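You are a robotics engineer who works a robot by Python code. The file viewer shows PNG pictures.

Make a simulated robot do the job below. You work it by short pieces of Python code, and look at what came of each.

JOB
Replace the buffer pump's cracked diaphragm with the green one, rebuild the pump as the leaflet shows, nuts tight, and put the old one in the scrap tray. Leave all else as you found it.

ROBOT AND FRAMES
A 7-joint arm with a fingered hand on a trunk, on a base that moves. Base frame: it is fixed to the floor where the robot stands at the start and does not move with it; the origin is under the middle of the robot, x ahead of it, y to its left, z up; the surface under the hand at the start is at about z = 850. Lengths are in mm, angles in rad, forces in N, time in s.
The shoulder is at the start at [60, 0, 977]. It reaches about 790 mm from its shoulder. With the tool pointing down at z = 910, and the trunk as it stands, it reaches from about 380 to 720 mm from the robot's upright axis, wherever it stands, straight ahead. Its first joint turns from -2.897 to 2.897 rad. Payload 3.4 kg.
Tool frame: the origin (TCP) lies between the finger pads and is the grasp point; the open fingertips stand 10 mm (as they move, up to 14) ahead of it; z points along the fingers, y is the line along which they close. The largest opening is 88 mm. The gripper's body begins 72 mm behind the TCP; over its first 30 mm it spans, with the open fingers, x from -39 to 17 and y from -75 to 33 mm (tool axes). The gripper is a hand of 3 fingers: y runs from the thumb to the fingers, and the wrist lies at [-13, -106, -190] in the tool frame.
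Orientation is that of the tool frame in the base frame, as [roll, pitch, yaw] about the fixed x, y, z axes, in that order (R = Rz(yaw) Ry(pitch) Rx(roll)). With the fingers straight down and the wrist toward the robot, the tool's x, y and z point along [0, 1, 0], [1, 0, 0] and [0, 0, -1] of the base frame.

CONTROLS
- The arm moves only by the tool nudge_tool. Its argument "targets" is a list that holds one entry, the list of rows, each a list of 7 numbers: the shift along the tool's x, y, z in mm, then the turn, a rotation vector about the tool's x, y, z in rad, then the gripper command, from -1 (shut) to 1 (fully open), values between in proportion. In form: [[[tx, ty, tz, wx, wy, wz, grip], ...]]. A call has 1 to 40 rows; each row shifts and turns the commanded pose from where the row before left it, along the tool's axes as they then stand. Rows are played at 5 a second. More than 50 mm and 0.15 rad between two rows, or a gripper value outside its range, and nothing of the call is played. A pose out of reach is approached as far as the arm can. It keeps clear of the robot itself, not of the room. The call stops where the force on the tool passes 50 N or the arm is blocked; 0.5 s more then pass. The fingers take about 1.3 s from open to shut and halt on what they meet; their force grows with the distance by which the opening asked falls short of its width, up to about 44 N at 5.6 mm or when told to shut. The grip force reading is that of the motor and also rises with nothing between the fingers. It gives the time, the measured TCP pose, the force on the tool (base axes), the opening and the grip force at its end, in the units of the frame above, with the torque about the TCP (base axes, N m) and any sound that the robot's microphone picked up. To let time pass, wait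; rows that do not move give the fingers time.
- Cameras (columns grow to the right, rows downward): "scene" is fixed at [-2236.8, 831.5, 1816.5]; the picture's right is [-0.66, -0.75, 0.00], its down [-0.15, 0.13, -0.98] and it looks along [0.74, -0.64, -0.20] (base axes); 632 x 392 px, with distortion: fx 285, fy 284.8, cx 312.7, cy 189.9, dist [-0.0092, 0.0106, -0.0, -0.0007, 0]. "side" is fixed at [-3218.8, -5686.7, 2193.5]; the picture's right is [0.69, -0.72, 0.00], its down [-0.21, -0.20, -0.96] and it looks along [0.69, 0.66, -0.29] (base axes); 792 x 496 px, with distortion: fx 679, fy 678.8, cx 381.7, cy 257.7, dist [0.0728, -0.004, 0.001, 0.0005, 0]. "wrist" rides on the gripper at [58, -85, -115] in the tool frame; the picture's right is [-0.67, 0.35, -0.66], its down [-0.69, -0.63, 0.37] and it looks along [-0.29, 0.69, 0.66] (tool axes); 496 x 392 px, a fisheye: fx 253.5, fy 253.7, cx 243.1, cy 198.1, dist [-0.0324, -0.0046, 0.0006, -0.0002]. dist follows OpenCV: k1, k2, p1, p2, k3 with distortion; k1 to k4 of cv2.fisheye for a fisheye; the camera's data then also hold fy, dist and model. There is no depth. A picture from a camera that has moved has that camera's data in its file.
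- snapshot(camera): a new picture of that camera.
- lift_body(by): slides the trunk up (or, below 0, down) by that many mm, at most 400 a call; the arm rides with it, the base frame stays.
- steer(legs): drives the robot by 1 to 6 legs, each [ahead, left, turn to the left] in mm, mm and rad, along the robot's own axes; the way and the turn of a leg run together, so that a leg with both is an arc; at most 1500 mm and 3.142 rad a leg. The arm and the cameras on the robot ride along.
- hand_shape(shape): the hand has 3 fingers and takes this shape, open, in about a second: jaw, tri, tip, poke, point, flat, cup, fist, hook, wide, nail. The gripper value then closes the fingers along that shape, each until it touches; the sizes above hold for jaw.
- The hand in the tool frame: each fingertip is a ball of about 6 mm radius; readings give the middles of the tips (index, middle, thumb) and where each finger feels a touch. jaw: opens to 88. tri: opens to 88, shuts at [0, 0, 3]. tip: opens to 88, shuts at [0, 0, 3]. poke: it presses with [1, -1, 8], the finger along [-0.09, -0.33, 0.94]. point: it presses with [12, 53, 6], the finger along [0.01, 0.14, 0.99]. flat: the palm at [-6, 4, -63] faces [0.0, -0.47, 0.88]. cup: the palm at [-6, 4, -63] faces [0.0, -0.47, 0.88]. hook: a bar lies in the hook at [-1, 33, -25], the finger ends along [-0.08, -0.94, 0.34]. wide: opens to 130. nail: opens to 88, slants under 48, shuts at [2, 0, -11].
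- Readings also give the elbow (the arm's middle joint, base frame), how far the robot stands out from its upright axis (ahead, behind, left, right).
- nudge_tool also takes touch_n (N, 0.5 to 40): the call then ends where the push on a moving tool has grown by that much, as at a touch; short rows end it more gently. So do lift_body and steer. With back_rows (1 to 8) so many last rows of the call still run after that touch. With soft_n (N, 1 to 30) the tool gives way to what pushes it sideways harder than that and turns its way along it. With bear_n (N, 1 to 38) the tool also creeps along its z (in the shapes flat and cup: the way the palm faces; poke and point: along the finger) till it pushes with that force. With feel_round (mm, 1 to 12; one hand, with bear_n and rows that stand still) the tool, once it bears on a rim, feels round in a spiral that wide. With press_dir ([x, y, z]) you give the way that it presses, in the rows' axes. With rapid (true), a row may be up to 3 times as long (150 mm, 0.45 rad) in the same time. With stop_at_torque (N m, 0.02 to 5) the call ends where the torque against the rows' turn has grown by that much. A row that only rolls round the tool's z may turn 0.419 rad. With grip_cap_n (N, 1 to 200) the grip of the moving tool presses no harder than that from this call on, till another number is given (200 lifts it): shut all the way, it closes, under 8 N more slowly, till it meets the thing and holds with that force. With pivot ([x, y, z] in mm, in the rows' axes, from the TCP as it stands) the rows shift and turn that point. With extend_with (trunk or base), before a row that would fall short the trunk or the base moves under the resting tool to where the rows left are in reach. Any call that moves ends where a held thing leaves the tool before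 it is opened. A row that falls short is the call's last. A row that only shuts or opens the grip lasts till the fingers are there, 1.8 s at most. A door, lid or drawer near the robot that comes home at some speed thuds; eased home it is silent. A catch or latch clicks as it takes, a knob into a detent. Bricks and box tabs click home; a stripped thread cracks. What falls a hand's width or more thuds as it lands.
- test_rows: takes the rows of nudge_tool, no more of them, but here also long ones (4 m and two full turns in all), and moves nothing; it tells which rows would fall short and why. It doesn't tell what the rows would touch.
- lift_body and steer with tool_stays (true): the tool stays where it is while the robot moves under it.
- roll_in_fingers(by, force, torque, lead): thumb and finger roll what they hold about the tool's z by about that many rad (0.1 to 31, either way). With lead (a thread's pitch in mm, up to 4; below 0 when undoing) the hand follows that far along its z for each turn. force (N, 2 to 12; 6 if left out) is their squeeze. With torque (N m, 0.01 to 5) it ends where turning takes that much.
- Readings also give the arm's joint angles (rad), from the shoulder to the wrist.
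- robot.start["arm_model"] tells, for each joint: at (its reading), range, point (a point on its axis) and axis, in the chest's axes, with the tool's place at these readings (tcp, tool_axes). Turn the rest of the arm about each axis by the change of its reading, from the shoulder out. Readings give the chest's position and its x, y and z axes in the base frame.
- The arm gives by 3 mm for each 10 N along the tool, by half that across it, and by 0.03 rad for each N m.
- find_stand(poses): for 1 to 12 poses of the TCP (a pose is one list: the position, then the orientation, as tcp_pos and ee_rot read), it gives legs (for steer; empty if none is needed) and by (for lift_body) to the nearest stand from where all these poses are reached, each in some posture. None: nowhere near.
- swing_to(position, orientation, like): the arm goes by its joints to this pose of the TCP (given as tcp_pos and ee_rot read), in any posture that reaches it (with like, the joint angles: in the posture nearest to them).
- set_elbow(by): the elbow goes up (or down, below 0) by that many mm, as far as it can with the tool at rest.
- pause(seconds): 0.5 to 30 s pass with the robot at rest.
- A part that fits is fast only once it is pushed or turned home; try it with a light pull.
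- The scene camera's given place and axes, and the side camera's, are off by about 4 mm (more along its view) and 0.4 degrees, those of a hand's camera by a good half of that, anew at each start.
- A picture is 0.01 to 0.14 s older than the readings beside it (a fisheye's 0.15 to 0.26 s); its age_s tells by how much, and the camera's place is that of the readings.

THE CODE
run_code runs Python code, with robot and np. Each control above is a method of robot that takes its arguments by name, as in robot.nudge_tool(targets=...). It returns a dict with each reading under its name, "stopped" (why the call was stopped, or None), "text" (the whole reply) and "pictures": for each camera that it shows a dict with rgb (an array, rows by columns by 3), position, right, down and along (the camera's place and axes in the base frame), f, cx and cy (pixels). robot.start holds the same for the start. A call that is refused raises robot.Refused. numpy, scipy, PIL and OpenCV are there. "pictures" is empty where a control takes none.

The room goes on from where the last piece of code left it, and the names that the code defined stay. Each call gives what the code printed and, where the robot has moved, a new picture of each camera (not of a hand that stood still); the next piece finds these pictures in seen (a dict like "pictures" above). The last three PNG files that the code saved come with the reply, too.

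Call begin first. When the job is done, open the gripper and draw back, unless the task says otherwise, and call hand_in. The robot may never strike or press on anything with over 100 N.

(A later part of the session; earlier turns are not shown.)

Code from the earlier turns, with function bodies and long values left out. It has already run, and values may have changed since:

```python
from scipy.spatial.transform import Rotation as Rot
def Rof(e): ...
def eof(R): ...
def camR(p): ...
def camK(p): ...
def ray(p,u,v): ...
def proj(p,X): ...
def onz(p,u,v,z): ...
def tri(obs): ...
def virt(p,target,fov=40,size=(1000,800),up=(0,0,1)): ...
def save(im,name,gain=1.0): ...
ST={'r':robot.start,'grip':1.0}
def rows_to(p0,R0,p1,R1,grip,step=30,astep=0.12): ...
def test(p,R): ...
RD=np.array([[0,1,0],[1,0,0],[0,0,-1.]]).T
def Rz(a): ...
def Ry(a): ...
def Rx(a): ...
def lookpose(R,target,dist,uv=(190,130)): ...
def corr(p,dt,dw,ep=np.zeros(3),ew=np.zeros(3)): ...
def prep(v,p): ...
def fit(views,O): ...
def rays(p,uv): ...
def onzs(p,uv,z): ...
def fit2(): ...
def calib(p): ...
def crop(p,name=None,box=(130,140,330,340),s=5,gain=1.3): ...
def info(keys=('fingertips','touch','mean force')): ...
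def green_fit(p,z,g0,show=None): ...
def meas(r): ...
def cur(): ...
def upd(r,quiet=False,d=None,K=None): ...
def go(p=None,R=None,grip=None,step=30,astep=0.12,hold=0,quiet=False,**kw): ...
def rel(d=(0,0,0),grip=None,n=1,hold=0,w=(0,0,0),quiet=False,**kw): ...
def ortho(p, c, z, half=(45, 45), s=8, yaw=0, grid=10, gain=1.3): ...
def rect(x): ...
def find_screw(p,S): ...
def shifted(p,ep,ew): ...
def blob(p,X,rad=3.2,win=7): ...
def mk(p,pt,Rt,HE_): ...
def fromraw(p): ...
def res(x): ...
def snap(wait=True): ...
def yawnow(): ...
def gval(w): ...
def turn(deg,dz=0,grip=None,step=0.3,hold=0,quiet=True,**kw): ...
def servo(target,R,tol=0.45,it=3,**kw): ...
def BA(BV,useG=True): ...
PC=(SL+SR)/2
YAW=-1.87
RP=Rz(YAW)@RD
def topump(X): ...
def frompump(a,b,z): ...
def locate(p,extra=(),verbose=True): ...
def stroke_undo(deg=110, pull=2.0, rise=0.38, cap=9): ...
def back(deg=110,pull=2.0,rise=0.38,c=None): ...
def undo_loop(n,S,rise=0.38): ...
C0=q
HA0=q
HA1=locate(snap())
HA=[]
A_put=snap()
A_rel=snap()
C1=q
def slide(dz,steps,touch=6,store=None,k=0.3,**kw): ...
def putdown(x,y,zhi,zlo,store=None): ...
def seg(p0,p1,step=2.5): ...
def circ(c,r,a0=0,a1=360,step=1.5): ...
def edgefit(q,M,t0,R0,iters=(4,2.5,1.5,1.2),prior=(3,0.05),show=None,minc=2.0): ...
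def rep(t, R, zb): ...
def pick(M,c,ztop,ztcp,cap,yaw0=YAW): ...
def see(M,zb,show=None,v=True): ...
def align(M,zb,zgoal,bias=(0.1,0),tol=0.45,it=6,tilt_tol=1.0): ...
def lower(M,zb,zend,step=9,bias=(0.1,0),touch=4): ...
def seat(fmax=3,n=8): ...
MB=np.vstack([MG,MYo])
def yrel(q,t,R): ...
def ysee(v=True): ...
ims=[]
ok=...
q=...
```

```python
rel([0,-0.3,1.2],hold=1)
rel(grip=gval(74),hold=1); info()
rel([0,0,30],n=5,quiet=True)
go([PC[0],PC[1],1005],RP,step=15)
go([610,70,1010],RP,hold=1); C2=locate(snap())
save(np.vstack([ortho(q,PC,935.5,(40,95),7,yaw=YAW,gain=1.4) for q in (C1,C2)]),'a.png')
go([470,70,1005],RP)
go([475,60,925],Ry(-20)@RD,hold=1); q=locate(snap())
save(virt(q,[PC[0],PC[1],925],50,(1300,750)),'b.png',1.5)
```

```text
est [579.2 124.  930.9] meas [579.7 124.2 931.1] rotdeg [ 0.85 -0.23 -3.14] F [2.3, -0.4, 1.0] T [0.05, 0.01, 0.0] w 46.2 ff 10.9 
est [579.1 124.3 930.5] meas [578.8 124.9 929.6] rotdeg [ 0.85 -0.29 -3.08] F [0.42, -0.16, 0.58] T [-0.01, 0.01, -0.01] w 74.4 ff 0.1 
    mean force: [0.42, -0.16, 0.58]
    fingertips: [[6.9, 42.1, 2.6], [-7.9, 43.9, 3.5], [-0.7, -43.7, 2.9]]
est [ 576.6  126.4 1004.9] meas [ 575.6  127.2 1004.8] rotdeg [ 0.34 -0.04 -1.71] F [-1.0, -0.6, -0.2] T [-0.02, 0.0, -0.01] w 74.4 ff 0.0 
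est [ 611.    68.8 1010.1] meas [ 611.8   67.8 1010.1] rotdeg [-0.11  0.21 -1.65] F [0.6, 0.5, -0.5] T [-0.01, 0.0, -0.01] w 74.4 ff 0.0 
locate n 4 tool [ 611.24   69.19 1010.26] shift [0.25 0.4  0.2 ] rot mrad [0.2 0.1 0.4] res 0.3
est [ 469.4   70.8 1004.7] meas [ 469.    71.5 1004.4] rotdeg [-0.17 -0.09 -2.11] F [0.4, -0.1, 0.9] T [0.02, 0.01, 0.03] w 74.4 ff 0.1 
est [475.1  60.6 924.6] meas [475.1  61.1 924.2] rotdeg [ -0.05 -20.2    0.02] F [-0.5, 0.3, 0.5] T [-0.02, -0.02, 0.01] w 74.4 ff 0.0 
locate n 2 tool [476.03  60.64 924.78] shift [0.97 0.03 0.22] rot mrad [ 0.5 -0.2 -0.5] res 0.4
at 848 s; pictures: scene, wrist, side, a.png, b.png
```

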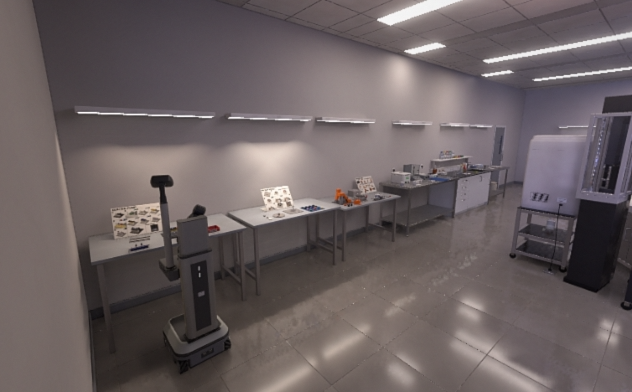

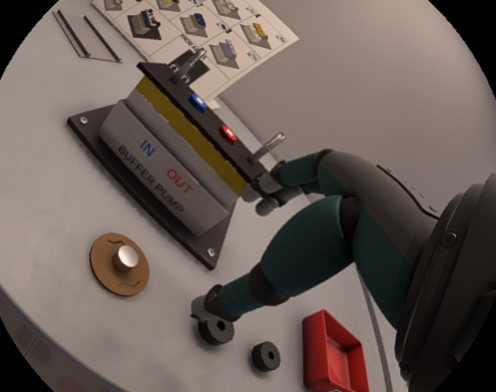

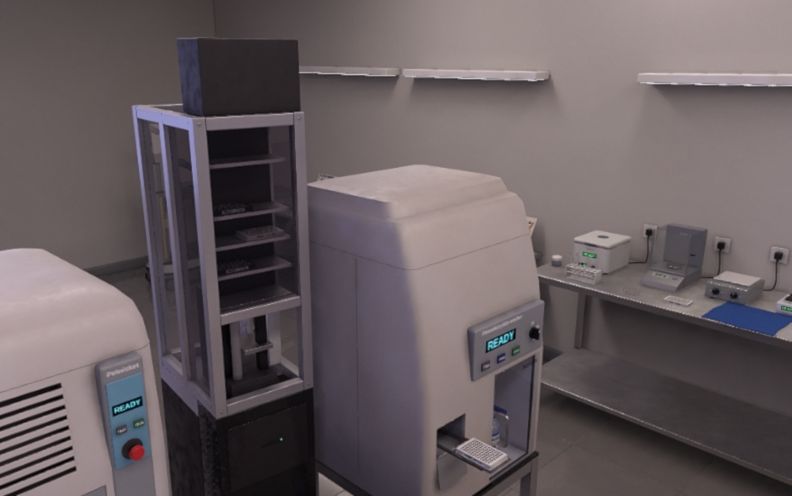

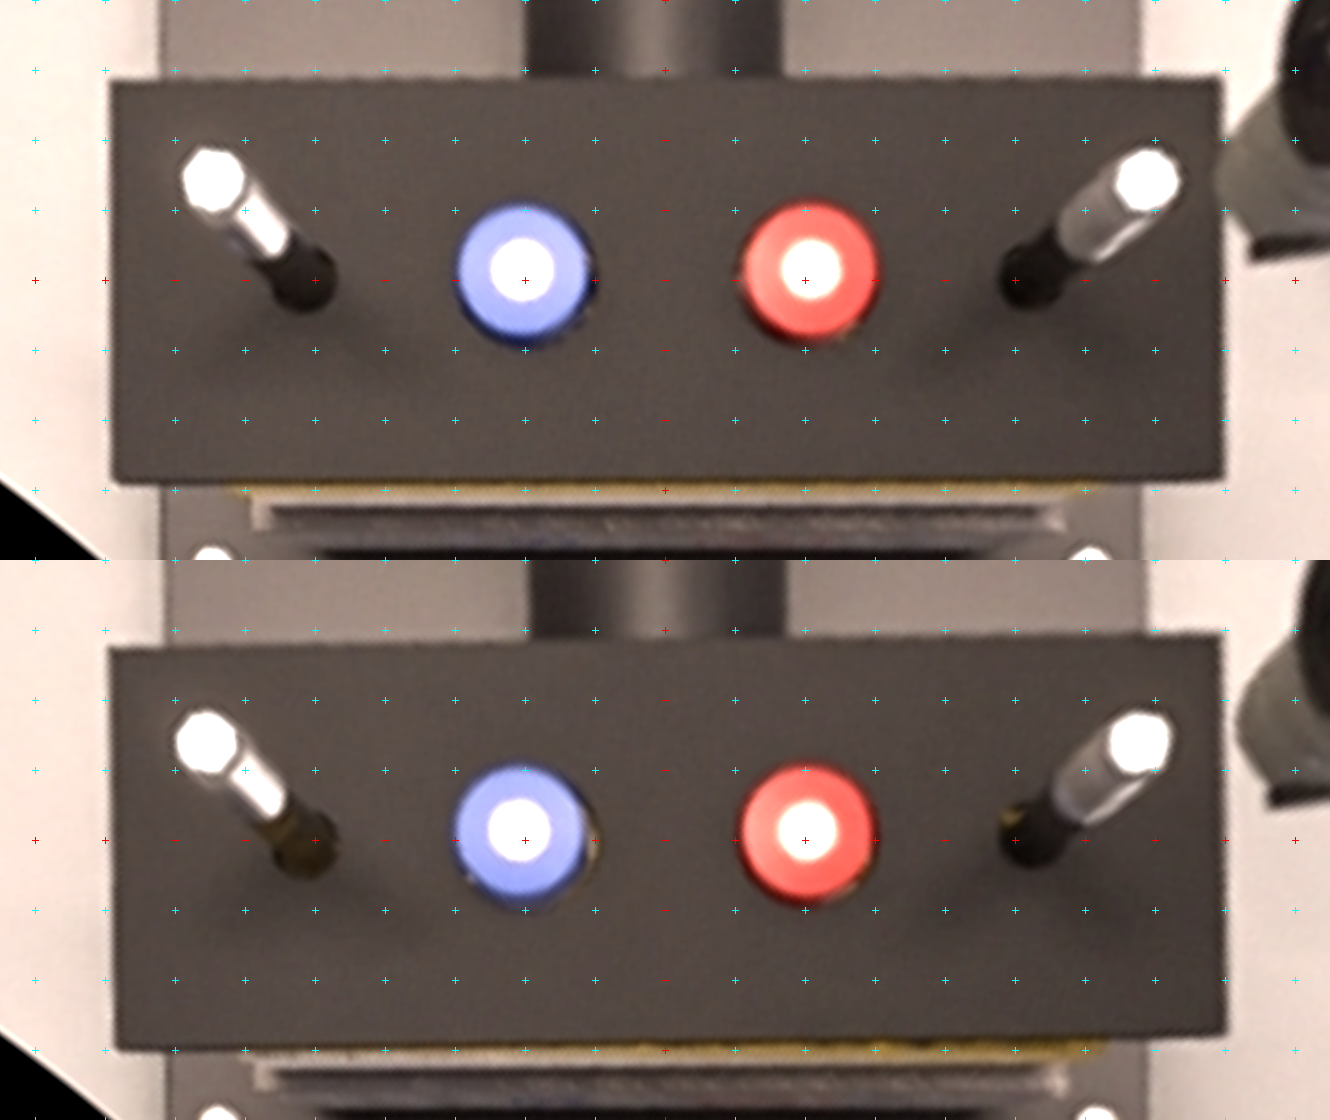

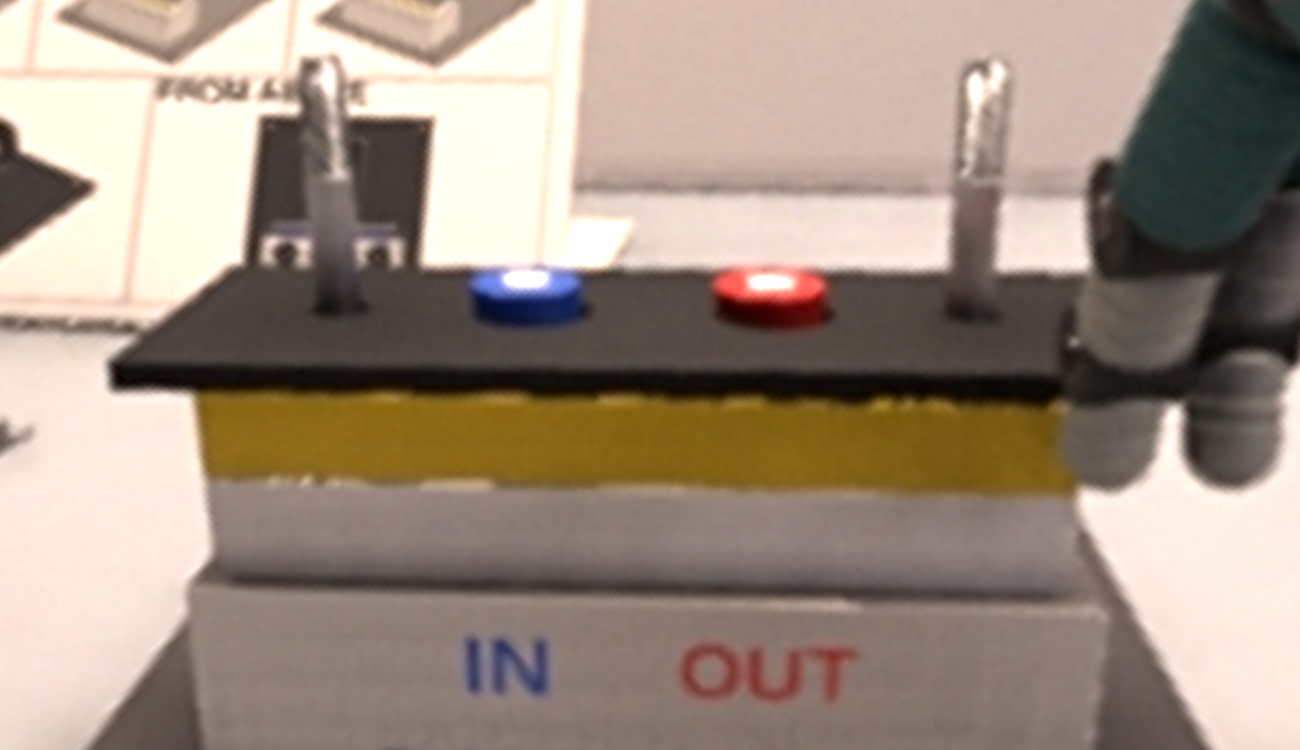

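```python
MH=np.vstack([seg([-29,14,0],[-29,65,0]),seg([-29,-65,0],[-29,-32,0]),seg([-29,16,-20],[-29,64,-20]),seg([-29,-64,-20],[-29,-26,-20]),
  seg([-29,66,-19],[-29,66,-1],1),seg([-29,-66,-19],[-29,-66,-1],1),seg([-28,66,0],[-22,66,0],1),seg([-28,-66,0],[-22,-66,0],1),seg([29,30,0],[29,65,0]),circ([0,20,24.6],3.0,step=1)])
MC=np.vstack([seg([-19,78,0],[19,78,0]),seg([-20,14,0],[-20,77,0]),seg([-20,-77,0],[-20,-36,0]),seg([20,32,0],[20,77,0]),seg([-19,-78,0],[0,-78,0]),circ([0,52,0],4.5)])
def crel(q,t,R,show=None):
    t2,R2,qq=edgefit(q,MC,t+R@[0,0,6],R,iters=(3,2,1.2),prior=(np.array([2,2,.02]),np.array([1e-4,1e-4,.03])),show=show)
    return (R.T@(t2+R2@[0,52,0]-t)-[0,52,6])[:2].round(2),(R.T@(t2+R2@[0,-52,0]-t)-[0,-52,6])[:2].round(2),qq
sh=[]
for i,q in enumerate([HA0,HA1]+HA+[A_put,A_rel]):
    tc,Rc,qc=edgefit(q,MC,q['ptool']+[0,0,11.5 if i<2 else 10],Rz(YAW),iters=(6,4,2.5,1.5,1.2))
    t,R,qq=edgefit(q,MH,tc-Rc@[0,0,6],Rc,iters=(2.5,1.5,1.2),show=sh if i in (5,) else None)
    print(q['ptool'].round(1),'clamp',rep(tc,Rc,-26),qc,'\n      head',rep(t,R,-20),qq,'inhand',(t-q['ptool']).round(2),crel(q,t,R,sh if i==5 else None))
save(np.vstack(sh),'a.png')
```

```text
[578.3 125.6 949.3] clamp L [  0.14   0.53 935.92] R [  0.52   0.53 935.8 ] rot [ 0.07 -0.88  0.21] (0.1, 92, 99) 
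      head L [  0.9    0.16 932.82] R [  0.26   0.17 934.25] rot [-0.79  1.45 -0.36] (0.13, 111, 147) inhand [0.62 0.21 4.2 ] (array([-0.4 ,  0.63]), array([-0.32,  0.63]), (0.1, 59, 99))
[578.4 125.7 949.3] clamp L [ -0.11   0.54 936.14] R [  0.37   0.54 935.88] rot [ 0.14 -0.62  0.26] (0.1, 92, 99) 
      head L [ -2.03   0.76 934.22] R [ -1.22   0.77 932.8 ] rot [0.77 5.02 0.48] (0.16, 104, 147) inhand [-0.4   0.18  4.13] (array([-0.7 ,  0.38]), array([-0.26,  0.38]), (0.1, 57, 99))
[577.8 126.2 963.8] clamp L [ -0.94   1.12 950.52] R [ -0.13   1.18 947.03] rot [ 1.92 -0.3   0.44] (0.1, 92, 99) 
      head L [ -0.74   0.8  949.99] R [  0.38   0.87 946.23] rot [2.07 0.94 0.63] (0.11, 121, 147) inhand [ 0.25 -0.71  4.3 ] (array([-2.07,  0.24]), array([-2.21,  0.24]), (0.11, 84, 99))
[578.7 125.7 976.2] clamp L [  0.77  -0.22 959.73] R [  0.33  -0.22 959.85] rot [-0.07 -1.36 -0.24] (0.1, 87, 99) 
      head L [ -0.09  -0.45 959.81] R [  0.55  -0.44 958.76] rot [0.57 0.73 0.36] (0.1, 110, 147) inhand [-0.42 -1.02  3.06] (array([-0.56,  0.43]), array([-0.94,  0.43]), (0.12, 64, 99))
[578.5 125.6 989.4] clamp L [ -0.17  -0.4  973.12] R [  0.5   -0.4  972.87] rot [ 0.14 -1.25  0.37] (0.1, 89, 99) 
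      head L [ -0.66  -0.62 973.08] R [  0.99  -0.6  971.77] rot [0.72 0.45 0.91] (0.1, 121, 147) inhand [-0.33 -1.03  3.03] (array([-0.55,  0.42]), array([-0.96,  0.42]), (0.15, 63, 99))
[577.8 126.  997.5] clamp L [ -1.5   -0.25 981.38] R [  0.4   -0.24 980.82] rot [ 0.32 -1.45  1.04] (0.09, 87, 99) 
      head L [ -2.01  -0.69 981.22] R [  0.9   -0.63 979.62] rot [0.88 0.35 1.61] (0.11, 128, 147) inhand [-0.41 -1.56  2.91] (array([-0.54,  0.66]), array([-0.97,  0.66]), (0.1, 64, 99))
[ 577.   126.5 1021.9] clamp L [  -1.01    0.73 1005.3 ] R [  -1.16    0.73 1005.37] rot [-0.04 -1.82 -0.09] (0.09, 87, 99) 
      head L [  -1.63    0.08 1005.15] R [  -0.59    0.09 1004.11] rot [ 0.58 -0.    0.57] (0.18, 127, 147) inhand [-0.28 -1.16  2.7 ] (array([-0.46,  0.88]), array([-1.02,  0.88]), (0.11, 63, 99))
[470.1 449.7 867.1] clamp L [-119.03  320.08  850.39] R [-118.04  320.09  851.32] rot [-0.51 -1.    0.55] (0.1, 89, 99) 
      head L [-118.92  319.56  849.8 ] R [-117.41  319.57  850.41] rot [-0.34  0.24  0.83] (0.1, 124, 147) inhand [ 0.2  -0.99  2.97] (array([-1.05,  0.55]), array([-1.46,  0.55]), (0.19, 72, 99))
[470.3 449.6 867. ] clamp L [-118.83  320.03  850.68] R [-117.94  320.04  851.71] rot [-0.56 -1.39  0.49] (0.1, 89, 99) 
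      head L [-119.57  319.75  850.69] R [-117.46  319.77  850.8 ] rot [-0.07  0.33  1.16] (0.1, 116, 147) inhand [-0.37 -0.77  3.71] (array([-0.36,  0.43]), array([-1.09,  0.43]), (0.17, 65, 99))
at 848 s; pictures: a.png
```

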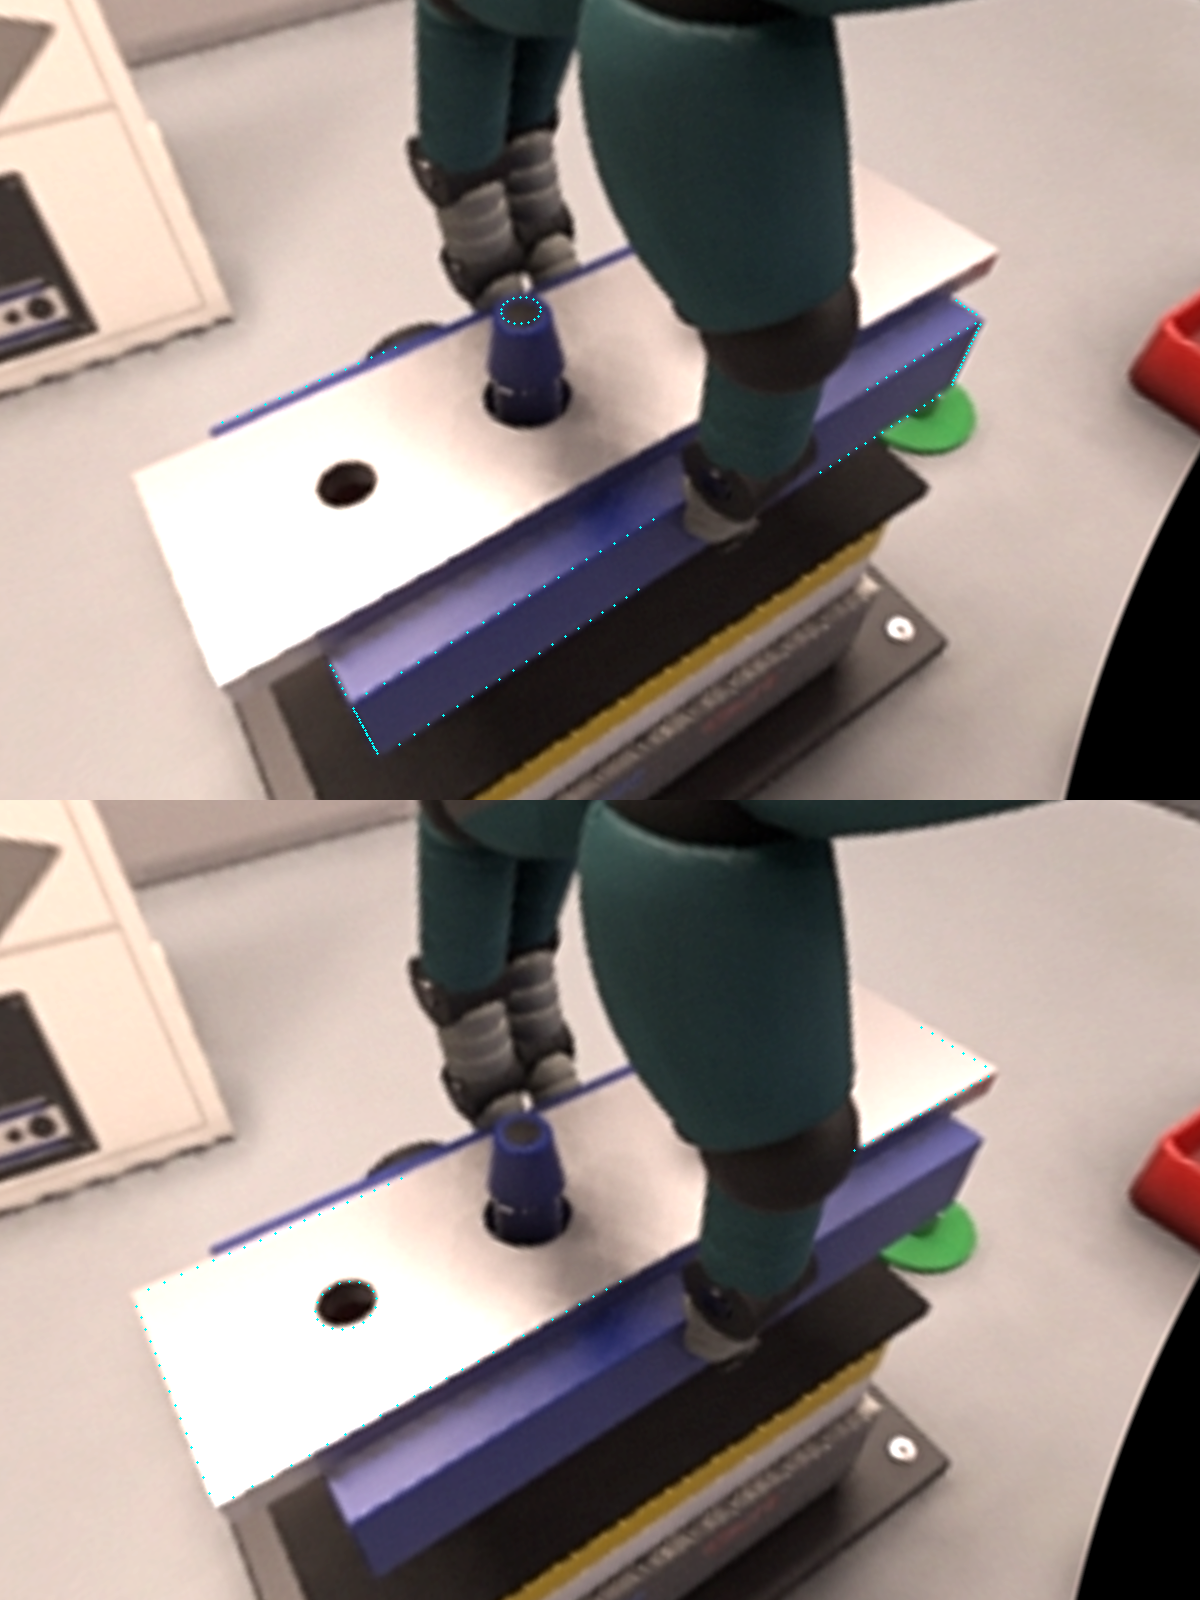

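```python
MA=np.vstack([MH,MC+[0,0,6.5,0,0,0]])
for i,q in enumerate([HA0,HA1]+HA+[A_put,A_rel]):
    tc,Rc,qc=edgefit(q,MC,q['ptool']+[0,0,11.5 if i<2 else 10],Rz(YAW),iters=(6,4,2.5,1.5,1.2))
    t,R,qq=edgefit(q,MA,tc-Rc@[0,0,6.5],Rc,iters=(2.5,1.5,1.2))
    print(q['ptool'].round(1),rep(t,R,-20),qq,'inhand',(t-q['ptool']).round(2))
go([470,80,1000],RP)
go([470,449,1000],RP,grip=gval(76))
go([470,449,910],RP,step=20,hold=1); q=snap()
tc,Rc,qc=edgefit(q,MC,[470,449,876.5],Rz(-1),iters=(6,4,2.5,1.5,1.2)); print(tc,Rot.from_matrix(Rc).as_rotvec(degrees=True),qc)
pick(MA,tc[:2],870,868,14,yaw0=Rot.from_matrix(Rc).as_rotvec(degrees=True)[2])
sh=[];q,t,R=see(MA,-20,sh); save(sh[0],'a.png'); info()
```

```text
[578.3 125.6 949.3] L [  0.24   0.51 935.39] R [  0.66   0.51 935.38] rot [ 0.01 -0.95  0.23] (0.16, 163, 246) inhand [-0.35  0.31  6.05]
[578.4 125.7 949.3] L [  0.24   0.52 935.42] R [  0.63   0.52 935.43] rot [-0.   -0.87  0.22] (0.15, 172, 246) inhand [-0.39  0.19  6.12]
[577.8 126.2 963.8] L [ -0.15   0.81 949.38] R [  0.74   0.86 946.36] rot [ 1.67 -0.89  0.48] (0.2, 143, 246) inhand [ 0.09 -0.57  4.07]
[578.7 125.7 976.2] L [  0.11  -0.32 959.91] R [  0.77  -0.32 959.2 ] rot [ 0.39 -0.98  0.36] (0.25, 145, 246) inhand [-0.8  -0.82  3.33]
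[578.5 125.6 989.4] L [ -0.31  -0.44 972.68] R [  1.16  -0.43 972.41] rot [ 0.16 -0.89  0.81] (0.2, 165, 246) inhand [-0.53 -0.66  3.15]
[577.8 126.  997.5] L [ -2.12  -0.59 981.36] R [  1.12  -0.53 980.04] rot [ 0.74 -0.6   1.78] (0.23, 155, 246) inhand [-0.67 -1.41  3.19]
[ 577.   126.5 1021.9] L [  -1.94    0.73 1005.53] R [  -0.69    0.74 1004.87] rot [ 0.37 -0.71  0.68] (0.25, 147, 246) inhand [-0.71 -0.43  3.27]
[470.1 449.7 867.1] L [-118.51  319.92  849.33] R [-117.3   319.94  850.79] rot [-0.8  -1.22  0.67] (0.24, 155, 246) inhand [-0.04 -0.45  2.92]
[470.3 449.6 867. ] L [-119.67  319.99  850.82] R [-117.53  320.02  850.94] rot [-0.07  0.35  1.18] (0.15, 166, 246) inhand [-0.44 -0.52  3.85]
est [ 470.4   79.9 1000.2] meas [ 470.7   79.8 1000.3] rotdeg [-0.05  0.21 -1.82] F [-0.3, -0.6, 0.2] T [0.03, 0.02, 0.04] w 74.4 ff 0.1 
est [ 470.9  449.9 1003.4] meas [ 470.9  449.9 1003.4] rotdeg [ 0.06 -0.09 -1.94] F [0.6, 0.2, -0.7] T [-0.03, -0.02, 0.03] w 76.2 ff 0.1 
est [470.9 447.3 906.4] meas [470.9 447.3 906.4] rotdeg [-0.   -0.09 -1.94] F [0.1, 0.3, 0.2] T [-0.01, 0.03, 0.01] w 76.2 ff 0.1 
[470.602 449.173 876.682] [-0.934 -2.199 -1.542] (0.1, 84, 99)
est [470.  449.5 882.3] meas [468.6 450.3 883.1] rotdeg [-0.   -0.15 -1.54] F [0.2, -0.6, 0.5] T [-0.02, -0.01, -0.03] w 76.2 ff 0.1 
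plate [471.2  448.71 869.76] [ 0.04  0.48 -0.87] (0.18, 164, 246)
est [471.1 448.8 868. ] meas [470.8 448.9 868. ] rotdeg [ 0.06  0.26 -1.02] F [-0.1, -0.1, -0.6] T [-0.02, 0.0, 0.0] w 76.2 ff 0.1 
err [ 0.   -0.23  0.14] (0.13, 166, 246)
    fingertips: [[7.8, 44.2, 2.7], [-7.9, 43.2, 2.9], [-0.6, -45.1, 2.8]]
est [471.  448.9 868. ] meas [470.7 449.1 868.1] rotdeg [ 0.17  0.38 -0.9 ] F [-0.04, 0.19, 0.01] T [-0.01, 0.04, 0.01] w 53.0 ff 14.2 
    mean force: [-0.04, 0.19, 0.01]
    fingertips: [[7.2, 31.3, 2.6], [-8.2, 31.2, 3.5], [-0.7, -33.8, 3.4]]
    touch: [[7.3, 26.7, 3.7], [-8.3, 27.9, 2.4], [0.4, -31.3, 3.1]]
inhand [-1.22 -0.22  2.04] [-0.24  0.32 -0.85] (0.14, 167, 246)
est [470.7 449.  888.1] meas [470.2 449.2 888.3] rotdeg [ 0.17  0.26 -0.9 ] F [-0.24, 0.04, -2.61] T [0.02, 0.0, 0.0] w 53.0 ff 13.6 
inhand [-1.13 -0.75  1.59] [ 0.35  0.1  -0.76] (0.16, 163, 246)
n 1 tool [469.8 448.6 887.8] L [-120.66  318.84  869.72] R [-118.7   318.86  869.07] rot [0.36 0.12 1.08] (0.16, 167, 246)
    mean force: [-0.24, 0.04, -2.61]
    fingertips: [[7.2, 31.3, 2.6], [-8.2, 31.2, 3.5], [-0.7, -33.8, 3.4]]
    touch: [[7.1, 27.5, 3.3], [-7.5, 27.3, 2.8], [-0.4, -31.9, 4.2]]
at 863 s; pictures: scene, wrist, side, a.png
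```

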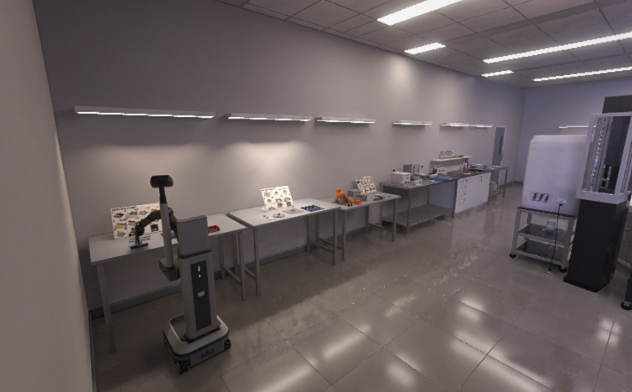

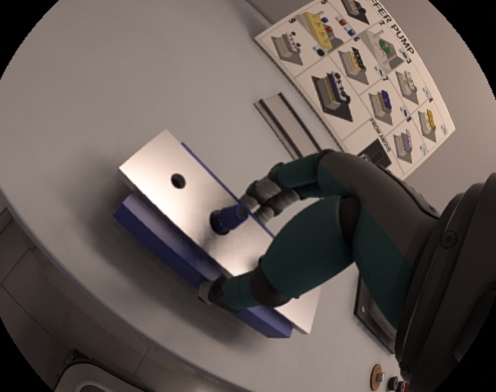

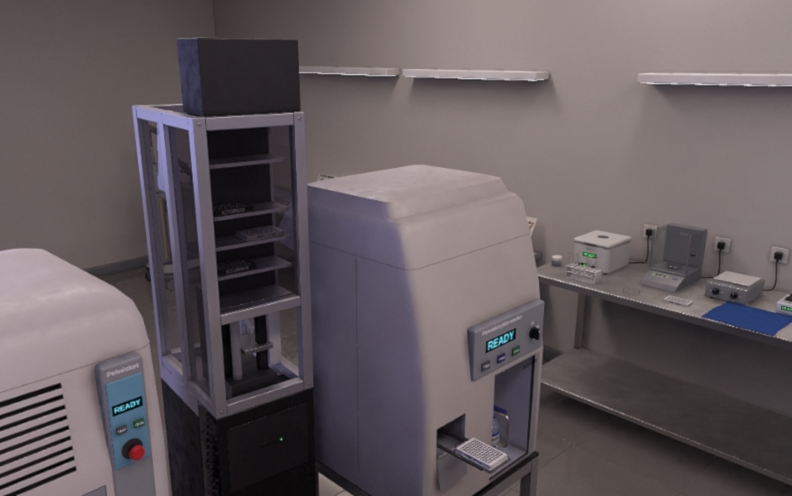

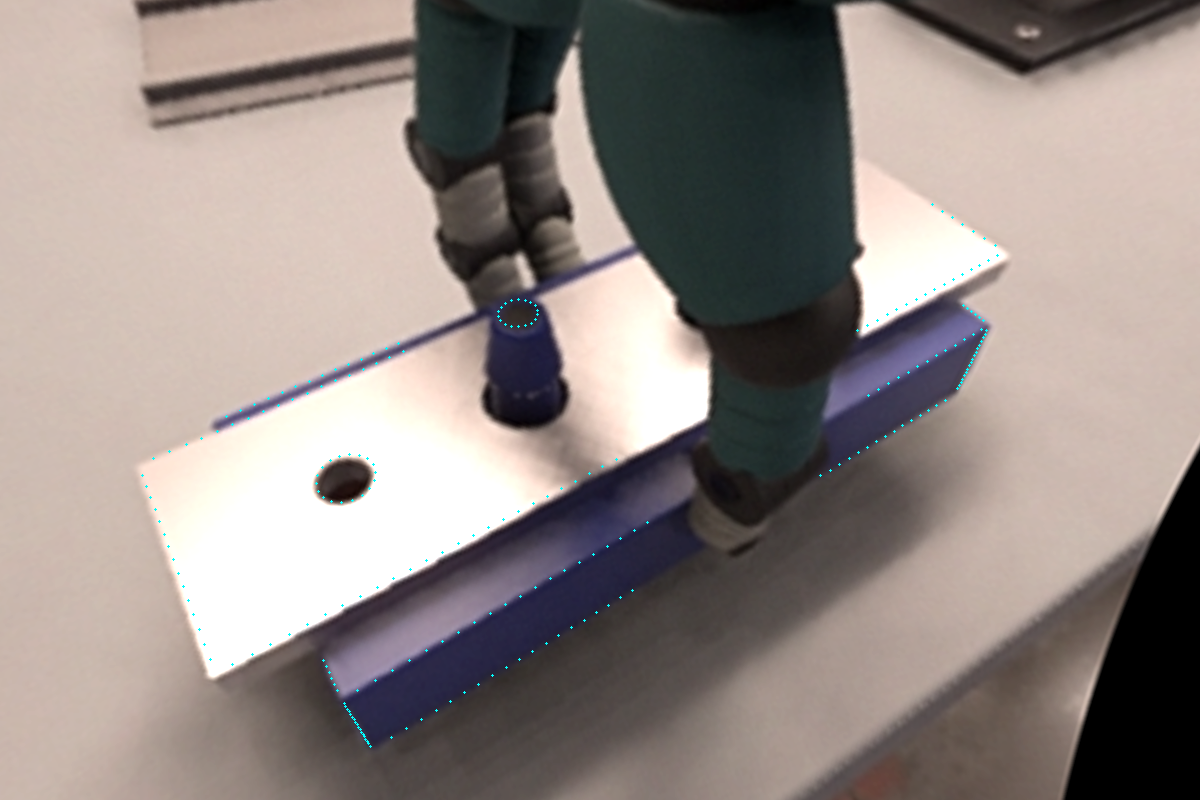

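```python
go([470,449,1020],Rz(-0.9)@RD,step=12)
go([PC[0]+1,PC[1],1018],Rz(-2.0)@RD,step=10,hold=2)
ok=align(MA,-20,979.5,bias=(0.2,0),tol=0.5,it=7,tilt_tol=1.3); print(ok)
q,t,R=see(MA,-20)
th,Rh,qq=edgefit(q,MH,t,R,iters=(2,1.2)); print('head',rep(th,Rh,-20),qq)
tc,Rc,qq=edgefit(q,MC,t+R@[0,0,6.5],R,iters=(2,1.2)); print('clamp',rep(tc,Rc,-6),qq)
if ok:
    r=rel([0,0,-10],n=8,hold=3,touch_n=3)
    sh=[];q,t,R=see(MA,-20,sh); save(sh[0],'a.png')
```

```text
est [ 469.8  449.9 1019.7] meas [ 469.7  450.6 1019.5] rotdeg [-0.17 -0.26 -0.9 ] F [-1.5, -0.4, -2.8] T [-0.01, -0.02, 0.05] w 52.8 ff 13.8 
est [ 578.5  125.6 1017.4] meas [ 578.2  125.8 1016.9] rotdeg [ 0.12  0.2  -1.76] F [0.26, -0.16, -2.76] T [-0.01, -0.05, 0.0] w 51.8 ff 14.3 
n 2 tool [ 578.7  125.1 1016.6] L [ -1.25  -0.21 999.69] R [ -0.13  -0.16 996.75] rot [1.62 0.19 0.62] (0.19, 167, 246)
n 2 tool [580.5 126.1 998.3] L [  0.92   0.3  980.01] R [  1.22   0.3  979.96] rot [0.03 0.35 0.16] (0.18, 176, 246)
n 2 tool [579.8 126.1 998.2] L [  0.31   0.27 979.76] R [  0.53   0.27 980.02] rot [-0.15  0.29  0.12] (0.16, 170, 246)
True
n 2 tool [579.8 126.2 998.3] L [  0.25   0.3  979.86] R [  0.53   0.3  980.01] rot [-0.08  0.35  0.15] (0.17, 175, 246)
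head L [  0.19   0.36 979.87] R [  0.48   0.36 980.01] rot [-0.08  0.47  0.16] (0.11, 125, 147)
clamp L [  0.92   0.37 999.38] R [  -0.29    0.39 1000.69] rot [-0.73 -1.58 -0.66] (0.09, 88, 99)
est [579.4 126.1 989.4] meas [580.6 125.4 990.3] rotdeg [-1.83  0.35 -2.06] F [-0.42, 0.45, -2.79] T [-0.03, -0.04, 0.02] w 52.1 ff 14.4 
n 2 tool [580.3 125.4 989. ] L [  1.25  -0.51 969.61] R [  0.42  -0.49 971.68] rot [-1.14  0.26 -0.46] (0.19, 172, 246)
at 881 s; pictures: scene, wrist, side, a.png
```

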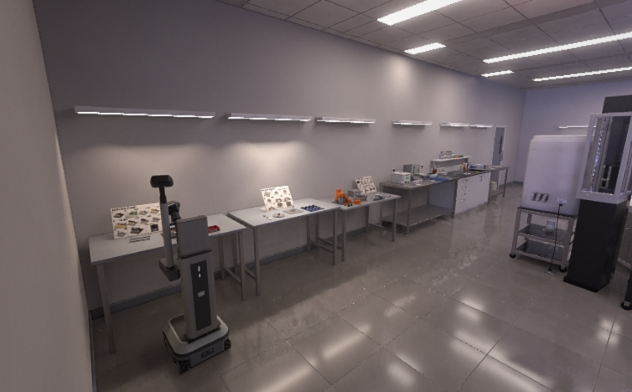

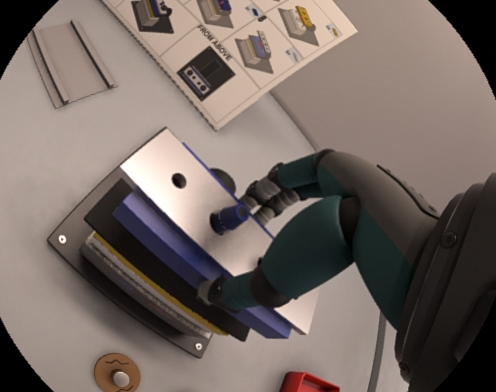

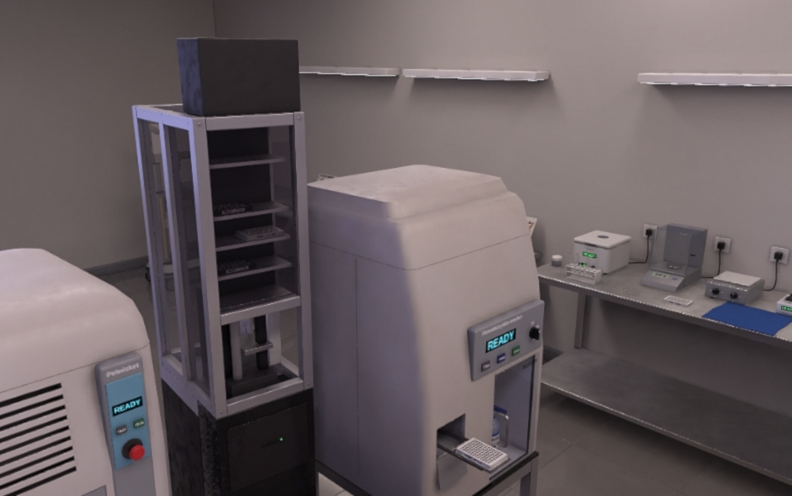

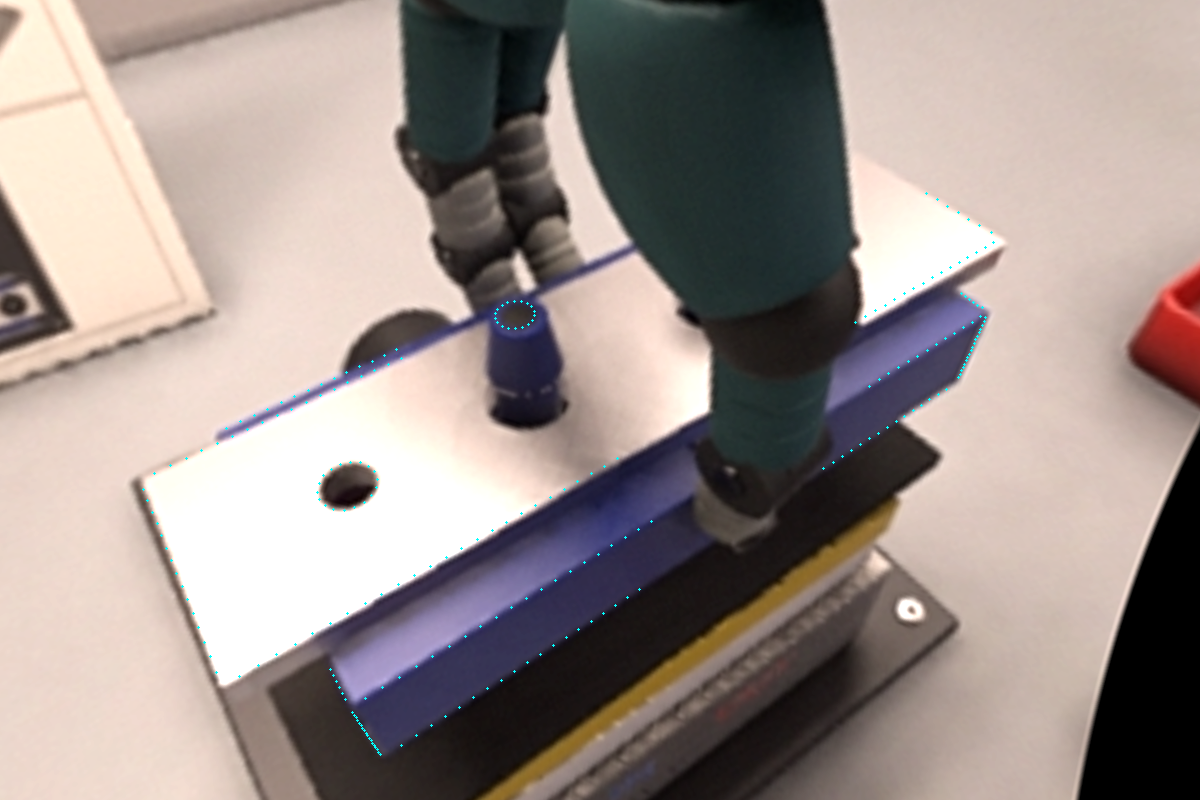

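```python
def asee(show=None):
    q,t,R=see(MA,-20,show)
    tc,Rc,qq=edgefit(q,MC,t+R@[0,0,6.5],R,iters=(3,2,1.2)); print('      clamp',rep(tc,Rc,-26.3),qq); return q
r=rel([-0.6,0.2,-11],w=np.radians([1.0,0,0.2]),n=6,hold=3,touch_n=3); q=asee(); ims=[virt(q,q['ptool']+[0,10,0],75,(900,560))['rgb']]
for i in range(3):
    ok=slide(-3.3,1,touch=3.5); q=asee(); ims.append(virt(q,q['ptool']+[0,10,0],75,(900,560))['rgb'])
    if not ok: break
while len(ims)<4: ims.append(ims[-1]*0)
save(np.vstack([np.hstack(ims[:2]),np.hstack(ims[2:])]),'a.png',1.1)
```

```text
est [578.6 125.9 978.1] meas [578.2 124.9 977.4] rotdeg [-1.2   0.34 -2.28] F [-0.05, 0.67, -2.47] T [-0.02, -0.02, 0.01] w 45.6 ff 14.2 
n 3 tool [578.9 125.4 978. ] L [  0.31  -0.48 956.26] R [  0.36  -0.48 955.99] rot [0.15 0.83 0.03] (0.21, 161, 246)
      clamp L [ -1.35  -0.36 958.23] R [ -1.49  -0.35 956.87] rot [ 0.75 -1.19 -0.08] (0.11, 89, 99)
est [578.8 126.1 975. ] meas [579.1 126.6 975.4] rotdeg [-1.14  0.34 -2.28] F [0.48, 1.43, -2.61] T [0.01, -0.02, 0.01] w 45.2 ff 14.5 
n 3 tool [578.7 125.6 974.8] L [ -0.4   -0.05 955.41] R [ -0.13  -0.01 952.36] rot [ 1.68 -0.09  0.15] (0.25, 178, 246)
      clamp L [ -0.17   0.03 955.36] R [  0.48   0.08 952.39] rot [ 1.64 -0.41  0.35] (0.1, 87, 99)
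est [578.6 126.8 971.6] meas [578.2 127.5 971.4] rotdeg [-0.51  0.39 -2.4 ] F [0.34, -0.34, -2.12] T [0.01, 0.01, 0.01] w 44.9 ff 13.9 
n 3 tool [579.3 126.2 971.4] L [ -1.35   0.87 953.31] R [ -0.16   1.15 945.79] rot [4.14 1.24 0.7 ] (0.17, 164, 246)
      clamp L [ -0.14   0.8  952.41] R [  0.73   1.02 945.82] rot [3.64 0.36 0.49] (0.11, 94, 99)
est [578.6 126.7 973.7] meas [578.6 126.7 973.7] rotdeg [-0.51  0.39 -2.28] F [0.3, -0.5, 0.0] T [0.0, -0.03, 0.0] w 24.2 ff 13.6 STOP stopped in row 2: the force on the tool changed by as much as was asked; the commanded pos
n 3 tool [578.7 126.8 971.9] L [  2.51   0.34 945.65] R [ -0.32   0.44 942.03] rot [ 2.08  6.48 -1.44] (0.27, 62, 246)
      clamp L [  3.48   1.04 945.66] R [  3.87   1.3  938.44] rot [3.97 5.81 0.42] (0.14, 22, 99)
at 889 s; pictures: scene, wrist, side, a.png
```

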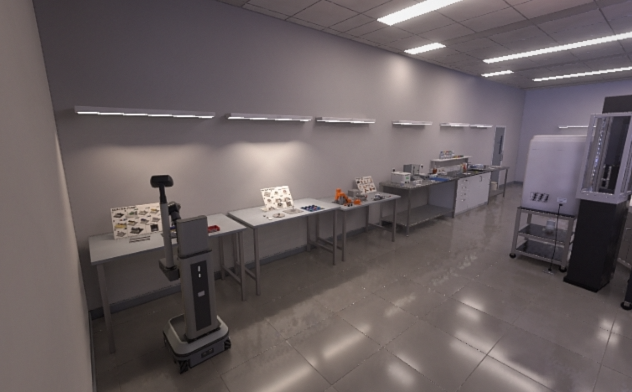

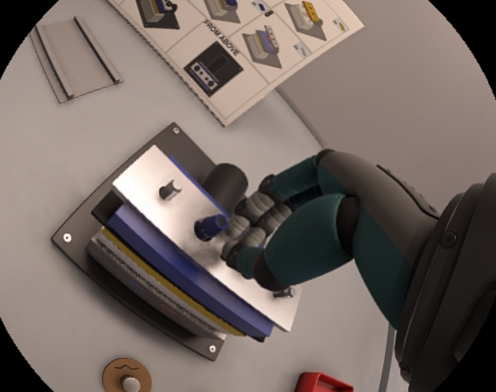

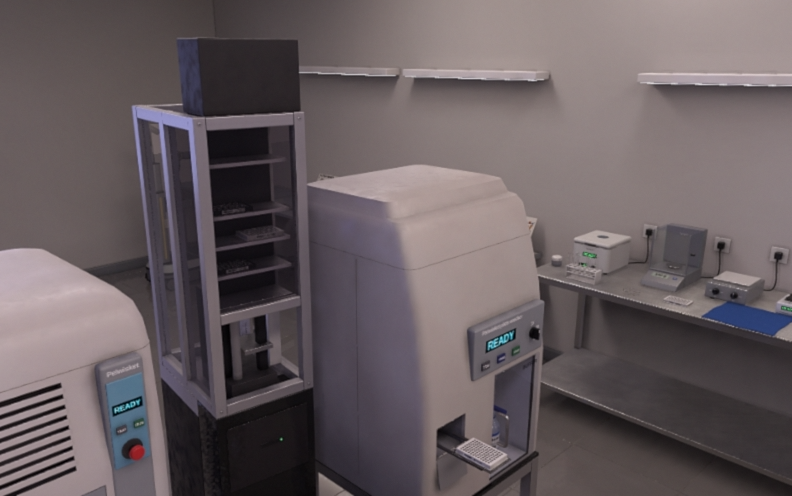

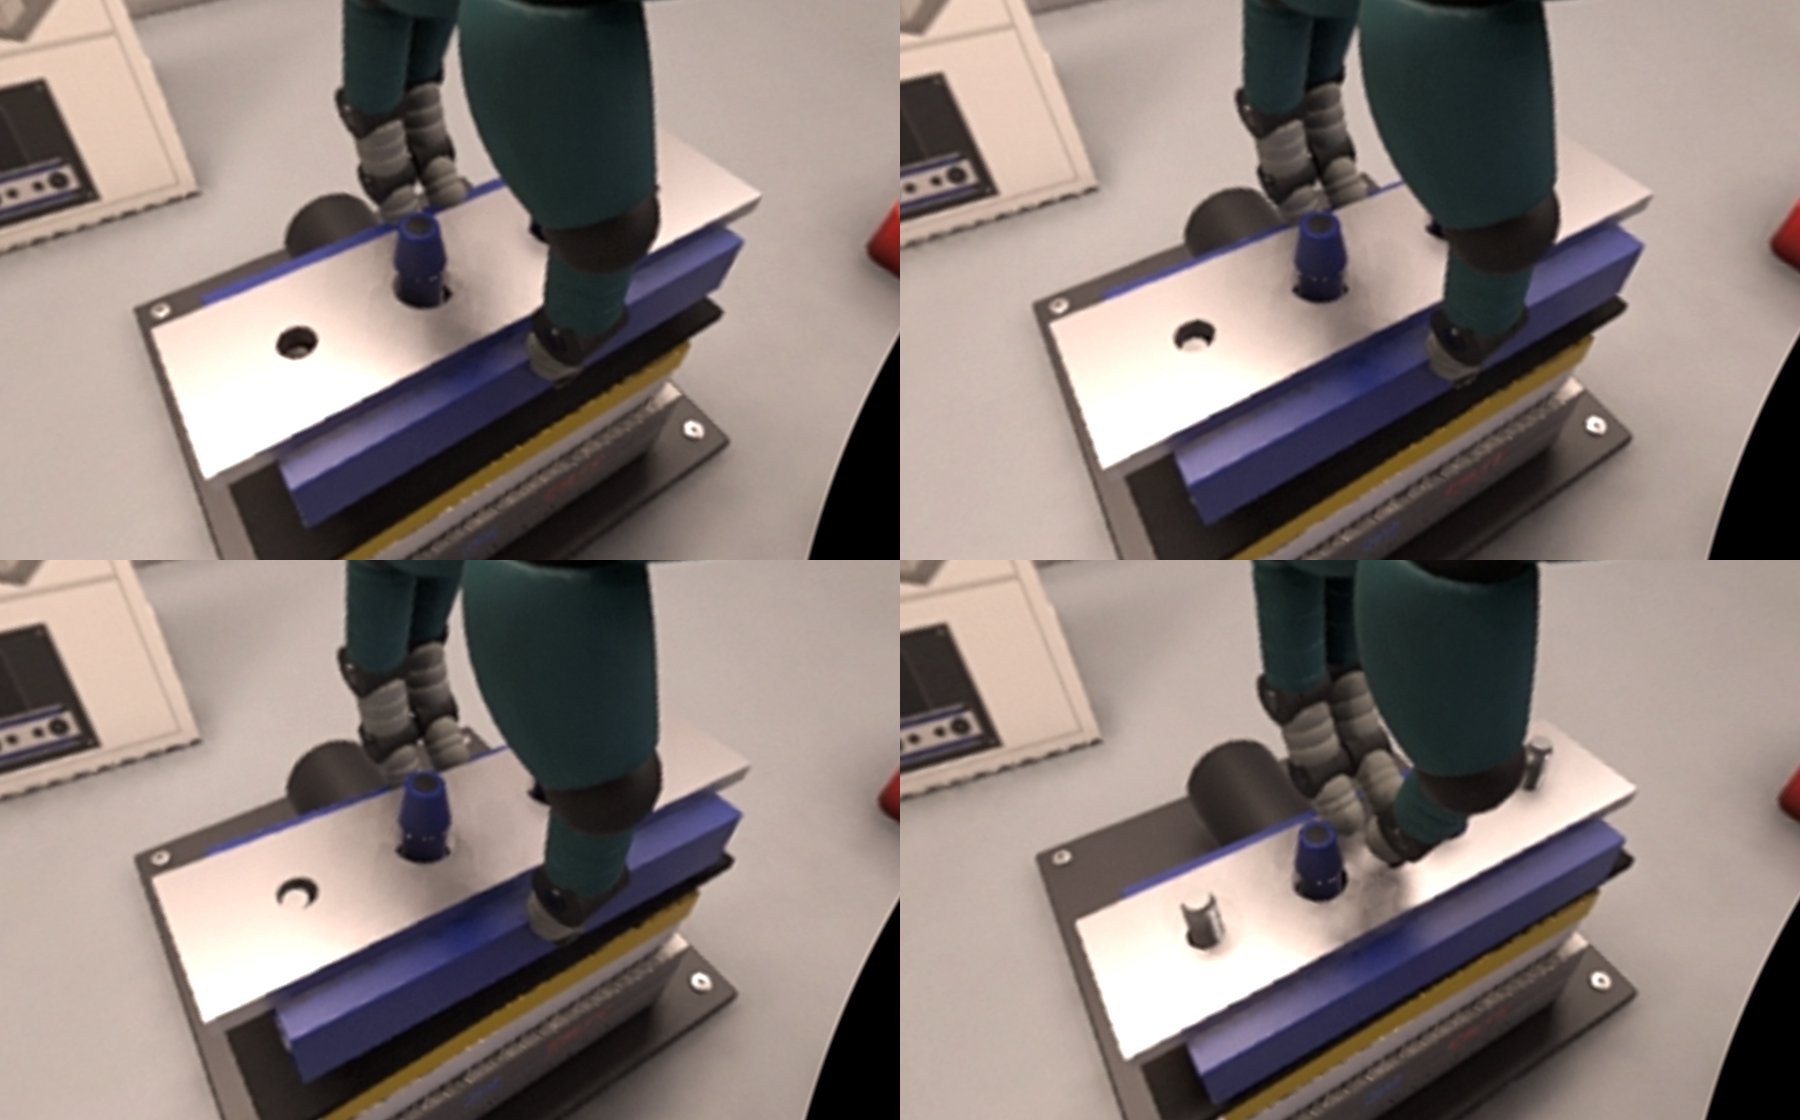

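```python
print(ST['r']['text'])
rel(grip=gval(45),hold=1); info()
rel([0,0,35],n=6,hold=1,touch_n=4)
go([PC[0],PC[1],1000],RP,grip=1,hold=1); q2=locate(snap())
t,R,qq=edgefit(q2,MA,frompump(0,0,955.4),Rz(YAW),iters=(3,2,1.2)); print(rep(t,R,-20),qq)
t,R,qq=edgefit(q2,MC,frompump(0,0,962),Rz(YAW),iters=(3,2,1.2)); print('clamp',rep(t,R,-26.3),qq)
go([640,40,1012],RD,hold=1); q=locate(snap())
save(np.vstack([ortho(q_,PC,961.5,(35,90),7,yaw=YAW,gain=1.0) for q_ in (C0,q)]),'a.png')
go([480,70,1012],RP)
go([475,55,935],Ry(-25)@RD,hold=1); q=locate(snap())
save(virt(q,[PC[0],PC[1],935],55,(1400,850)),'b.png',1.5)
```

```text
t: 888.0
tcp_pos: [578.6, 126.7, 973.7]
ee_rot: [-3.135, 0.009, 1.531]
wrist_force: [0.3, -0.5, 0.0]
torque: [0.0, -0.03, 0.0]
grip_width: 24.2
finger_force: 13.6
shape: tri
fingertips: [[5.6, 12.3, 1.0], [-7.6, 13.0, 0.2], [1.3, -6.0, -2.1]]
joint angles: [2.334, -0.323, 2.011, 1.721, 0.613, 0.703, -0.527]
elbow: [182.8, 226.1, 1219.4]
joints allow a turn about the tool's z of: [2.094, -1.396]
trunk travel left (down, up): [-449.0, 141.0]
robot x, y, heading: [36.0, 174.3, 0.001]
stands out: [590.0, 250.0, 258.0, 256.0]
chest position: [37.2, 176.9, 975.9]
chest axes: [[1.0, 0.0025, 0.0002], [-0.0025, 1.0, -0.0005], [-0.0002, 0.0005, 1.0]]
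stopped in row 2: the force on the tool changed by as much as was asked; the commanded pose now lies on the row's line, as far along as the tool got
est [578.3 126.5 973.6] meas [577.5 126.1 973.4] rotdeg [-0.51  0.39 -2.28] F [0.18, 0.0, 0.16] T [0.0, -0.01, -0.01] w 44.4 ff 0.1 
    mean force: [0.18, 0.0, 0.16]
    fingertips: [[7.4, 27.6, 3.0], [-7.4, 27.9, 4.6], [0.2, -29.6, 2.5]]
est [ 578.9  125.9 1008.3] meas [ 580.4  124.5 1007.7] rotdeg [-0.51  0.39 -2.28] F [0.4, -0.3, 0.1] T [-0.01, 0.04, -0.01] w 44.7 ff 0.1 
est [578.  124.9 999.8] meas [578.5 123.9 999.2] rotdeg [-0.17  0.04 -1.59] F [-0.3, 0.5, -0.4] T [0.0, -0.02, 0.01] w 80.6 ff 0.1 
locate n 4 tool [577.78 124.8  999.17] shift [-0.27 -0.14 -0.59] rot mrad [-0.1 -0.6 -1. ] res 0.8
L [  0.53   0.78 935.97] R [  0.17   0.78 935.59] rot [ 0.21  0.4  -0.2 ] (0.21, 165, 246)
clamp L [ -0.34   0.96 937.63] R [  0.43   0.97 936.07] rot [ 0.86 -0.26  0.42] (0.1, 86, 99)
est [ 639.9   39.5 1012.8] meas [ 639.8   39.1 1013.5] rotdeg [ 0.06  0.09 -0.27] F [0.6, -0.3, -0.3] T [0.01, -0.01, 0.0] w 82.4 ff 0.1 
locate n 3 tool [ 639.87   40.08 1013.44] shift [-0.02  0.57  0.61] rot mrad [ 0.3 -0.3 -0.6] res 0.5
est [ 477.1   69.6 1009.1] meas [ 477.1   69.6 1009.1] rotdeg [-0.23 -0.32 -1.76] F [-0.6, 0.5, 0.3] T [0.0, -0.01, 0.0] w 82.4 ff 0.1 
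est [476.   56.2 934.7] meas [476.9  57.1 934.4] rotdeg [ -0.12 -24.79  -0.02] F [0.7, 0.9, 0.8] T [0.03, 0.01, 0.0] w 82.4 ff 0.0 
locate n 2 tool [477.61  56.21 934.69] shift [1.57 0.05 0.02] rot mrad [-0.3 -0.3 -0. ] res 0.5
at 899 s; pictures: scene, wrist, side, a.png, b.png
```

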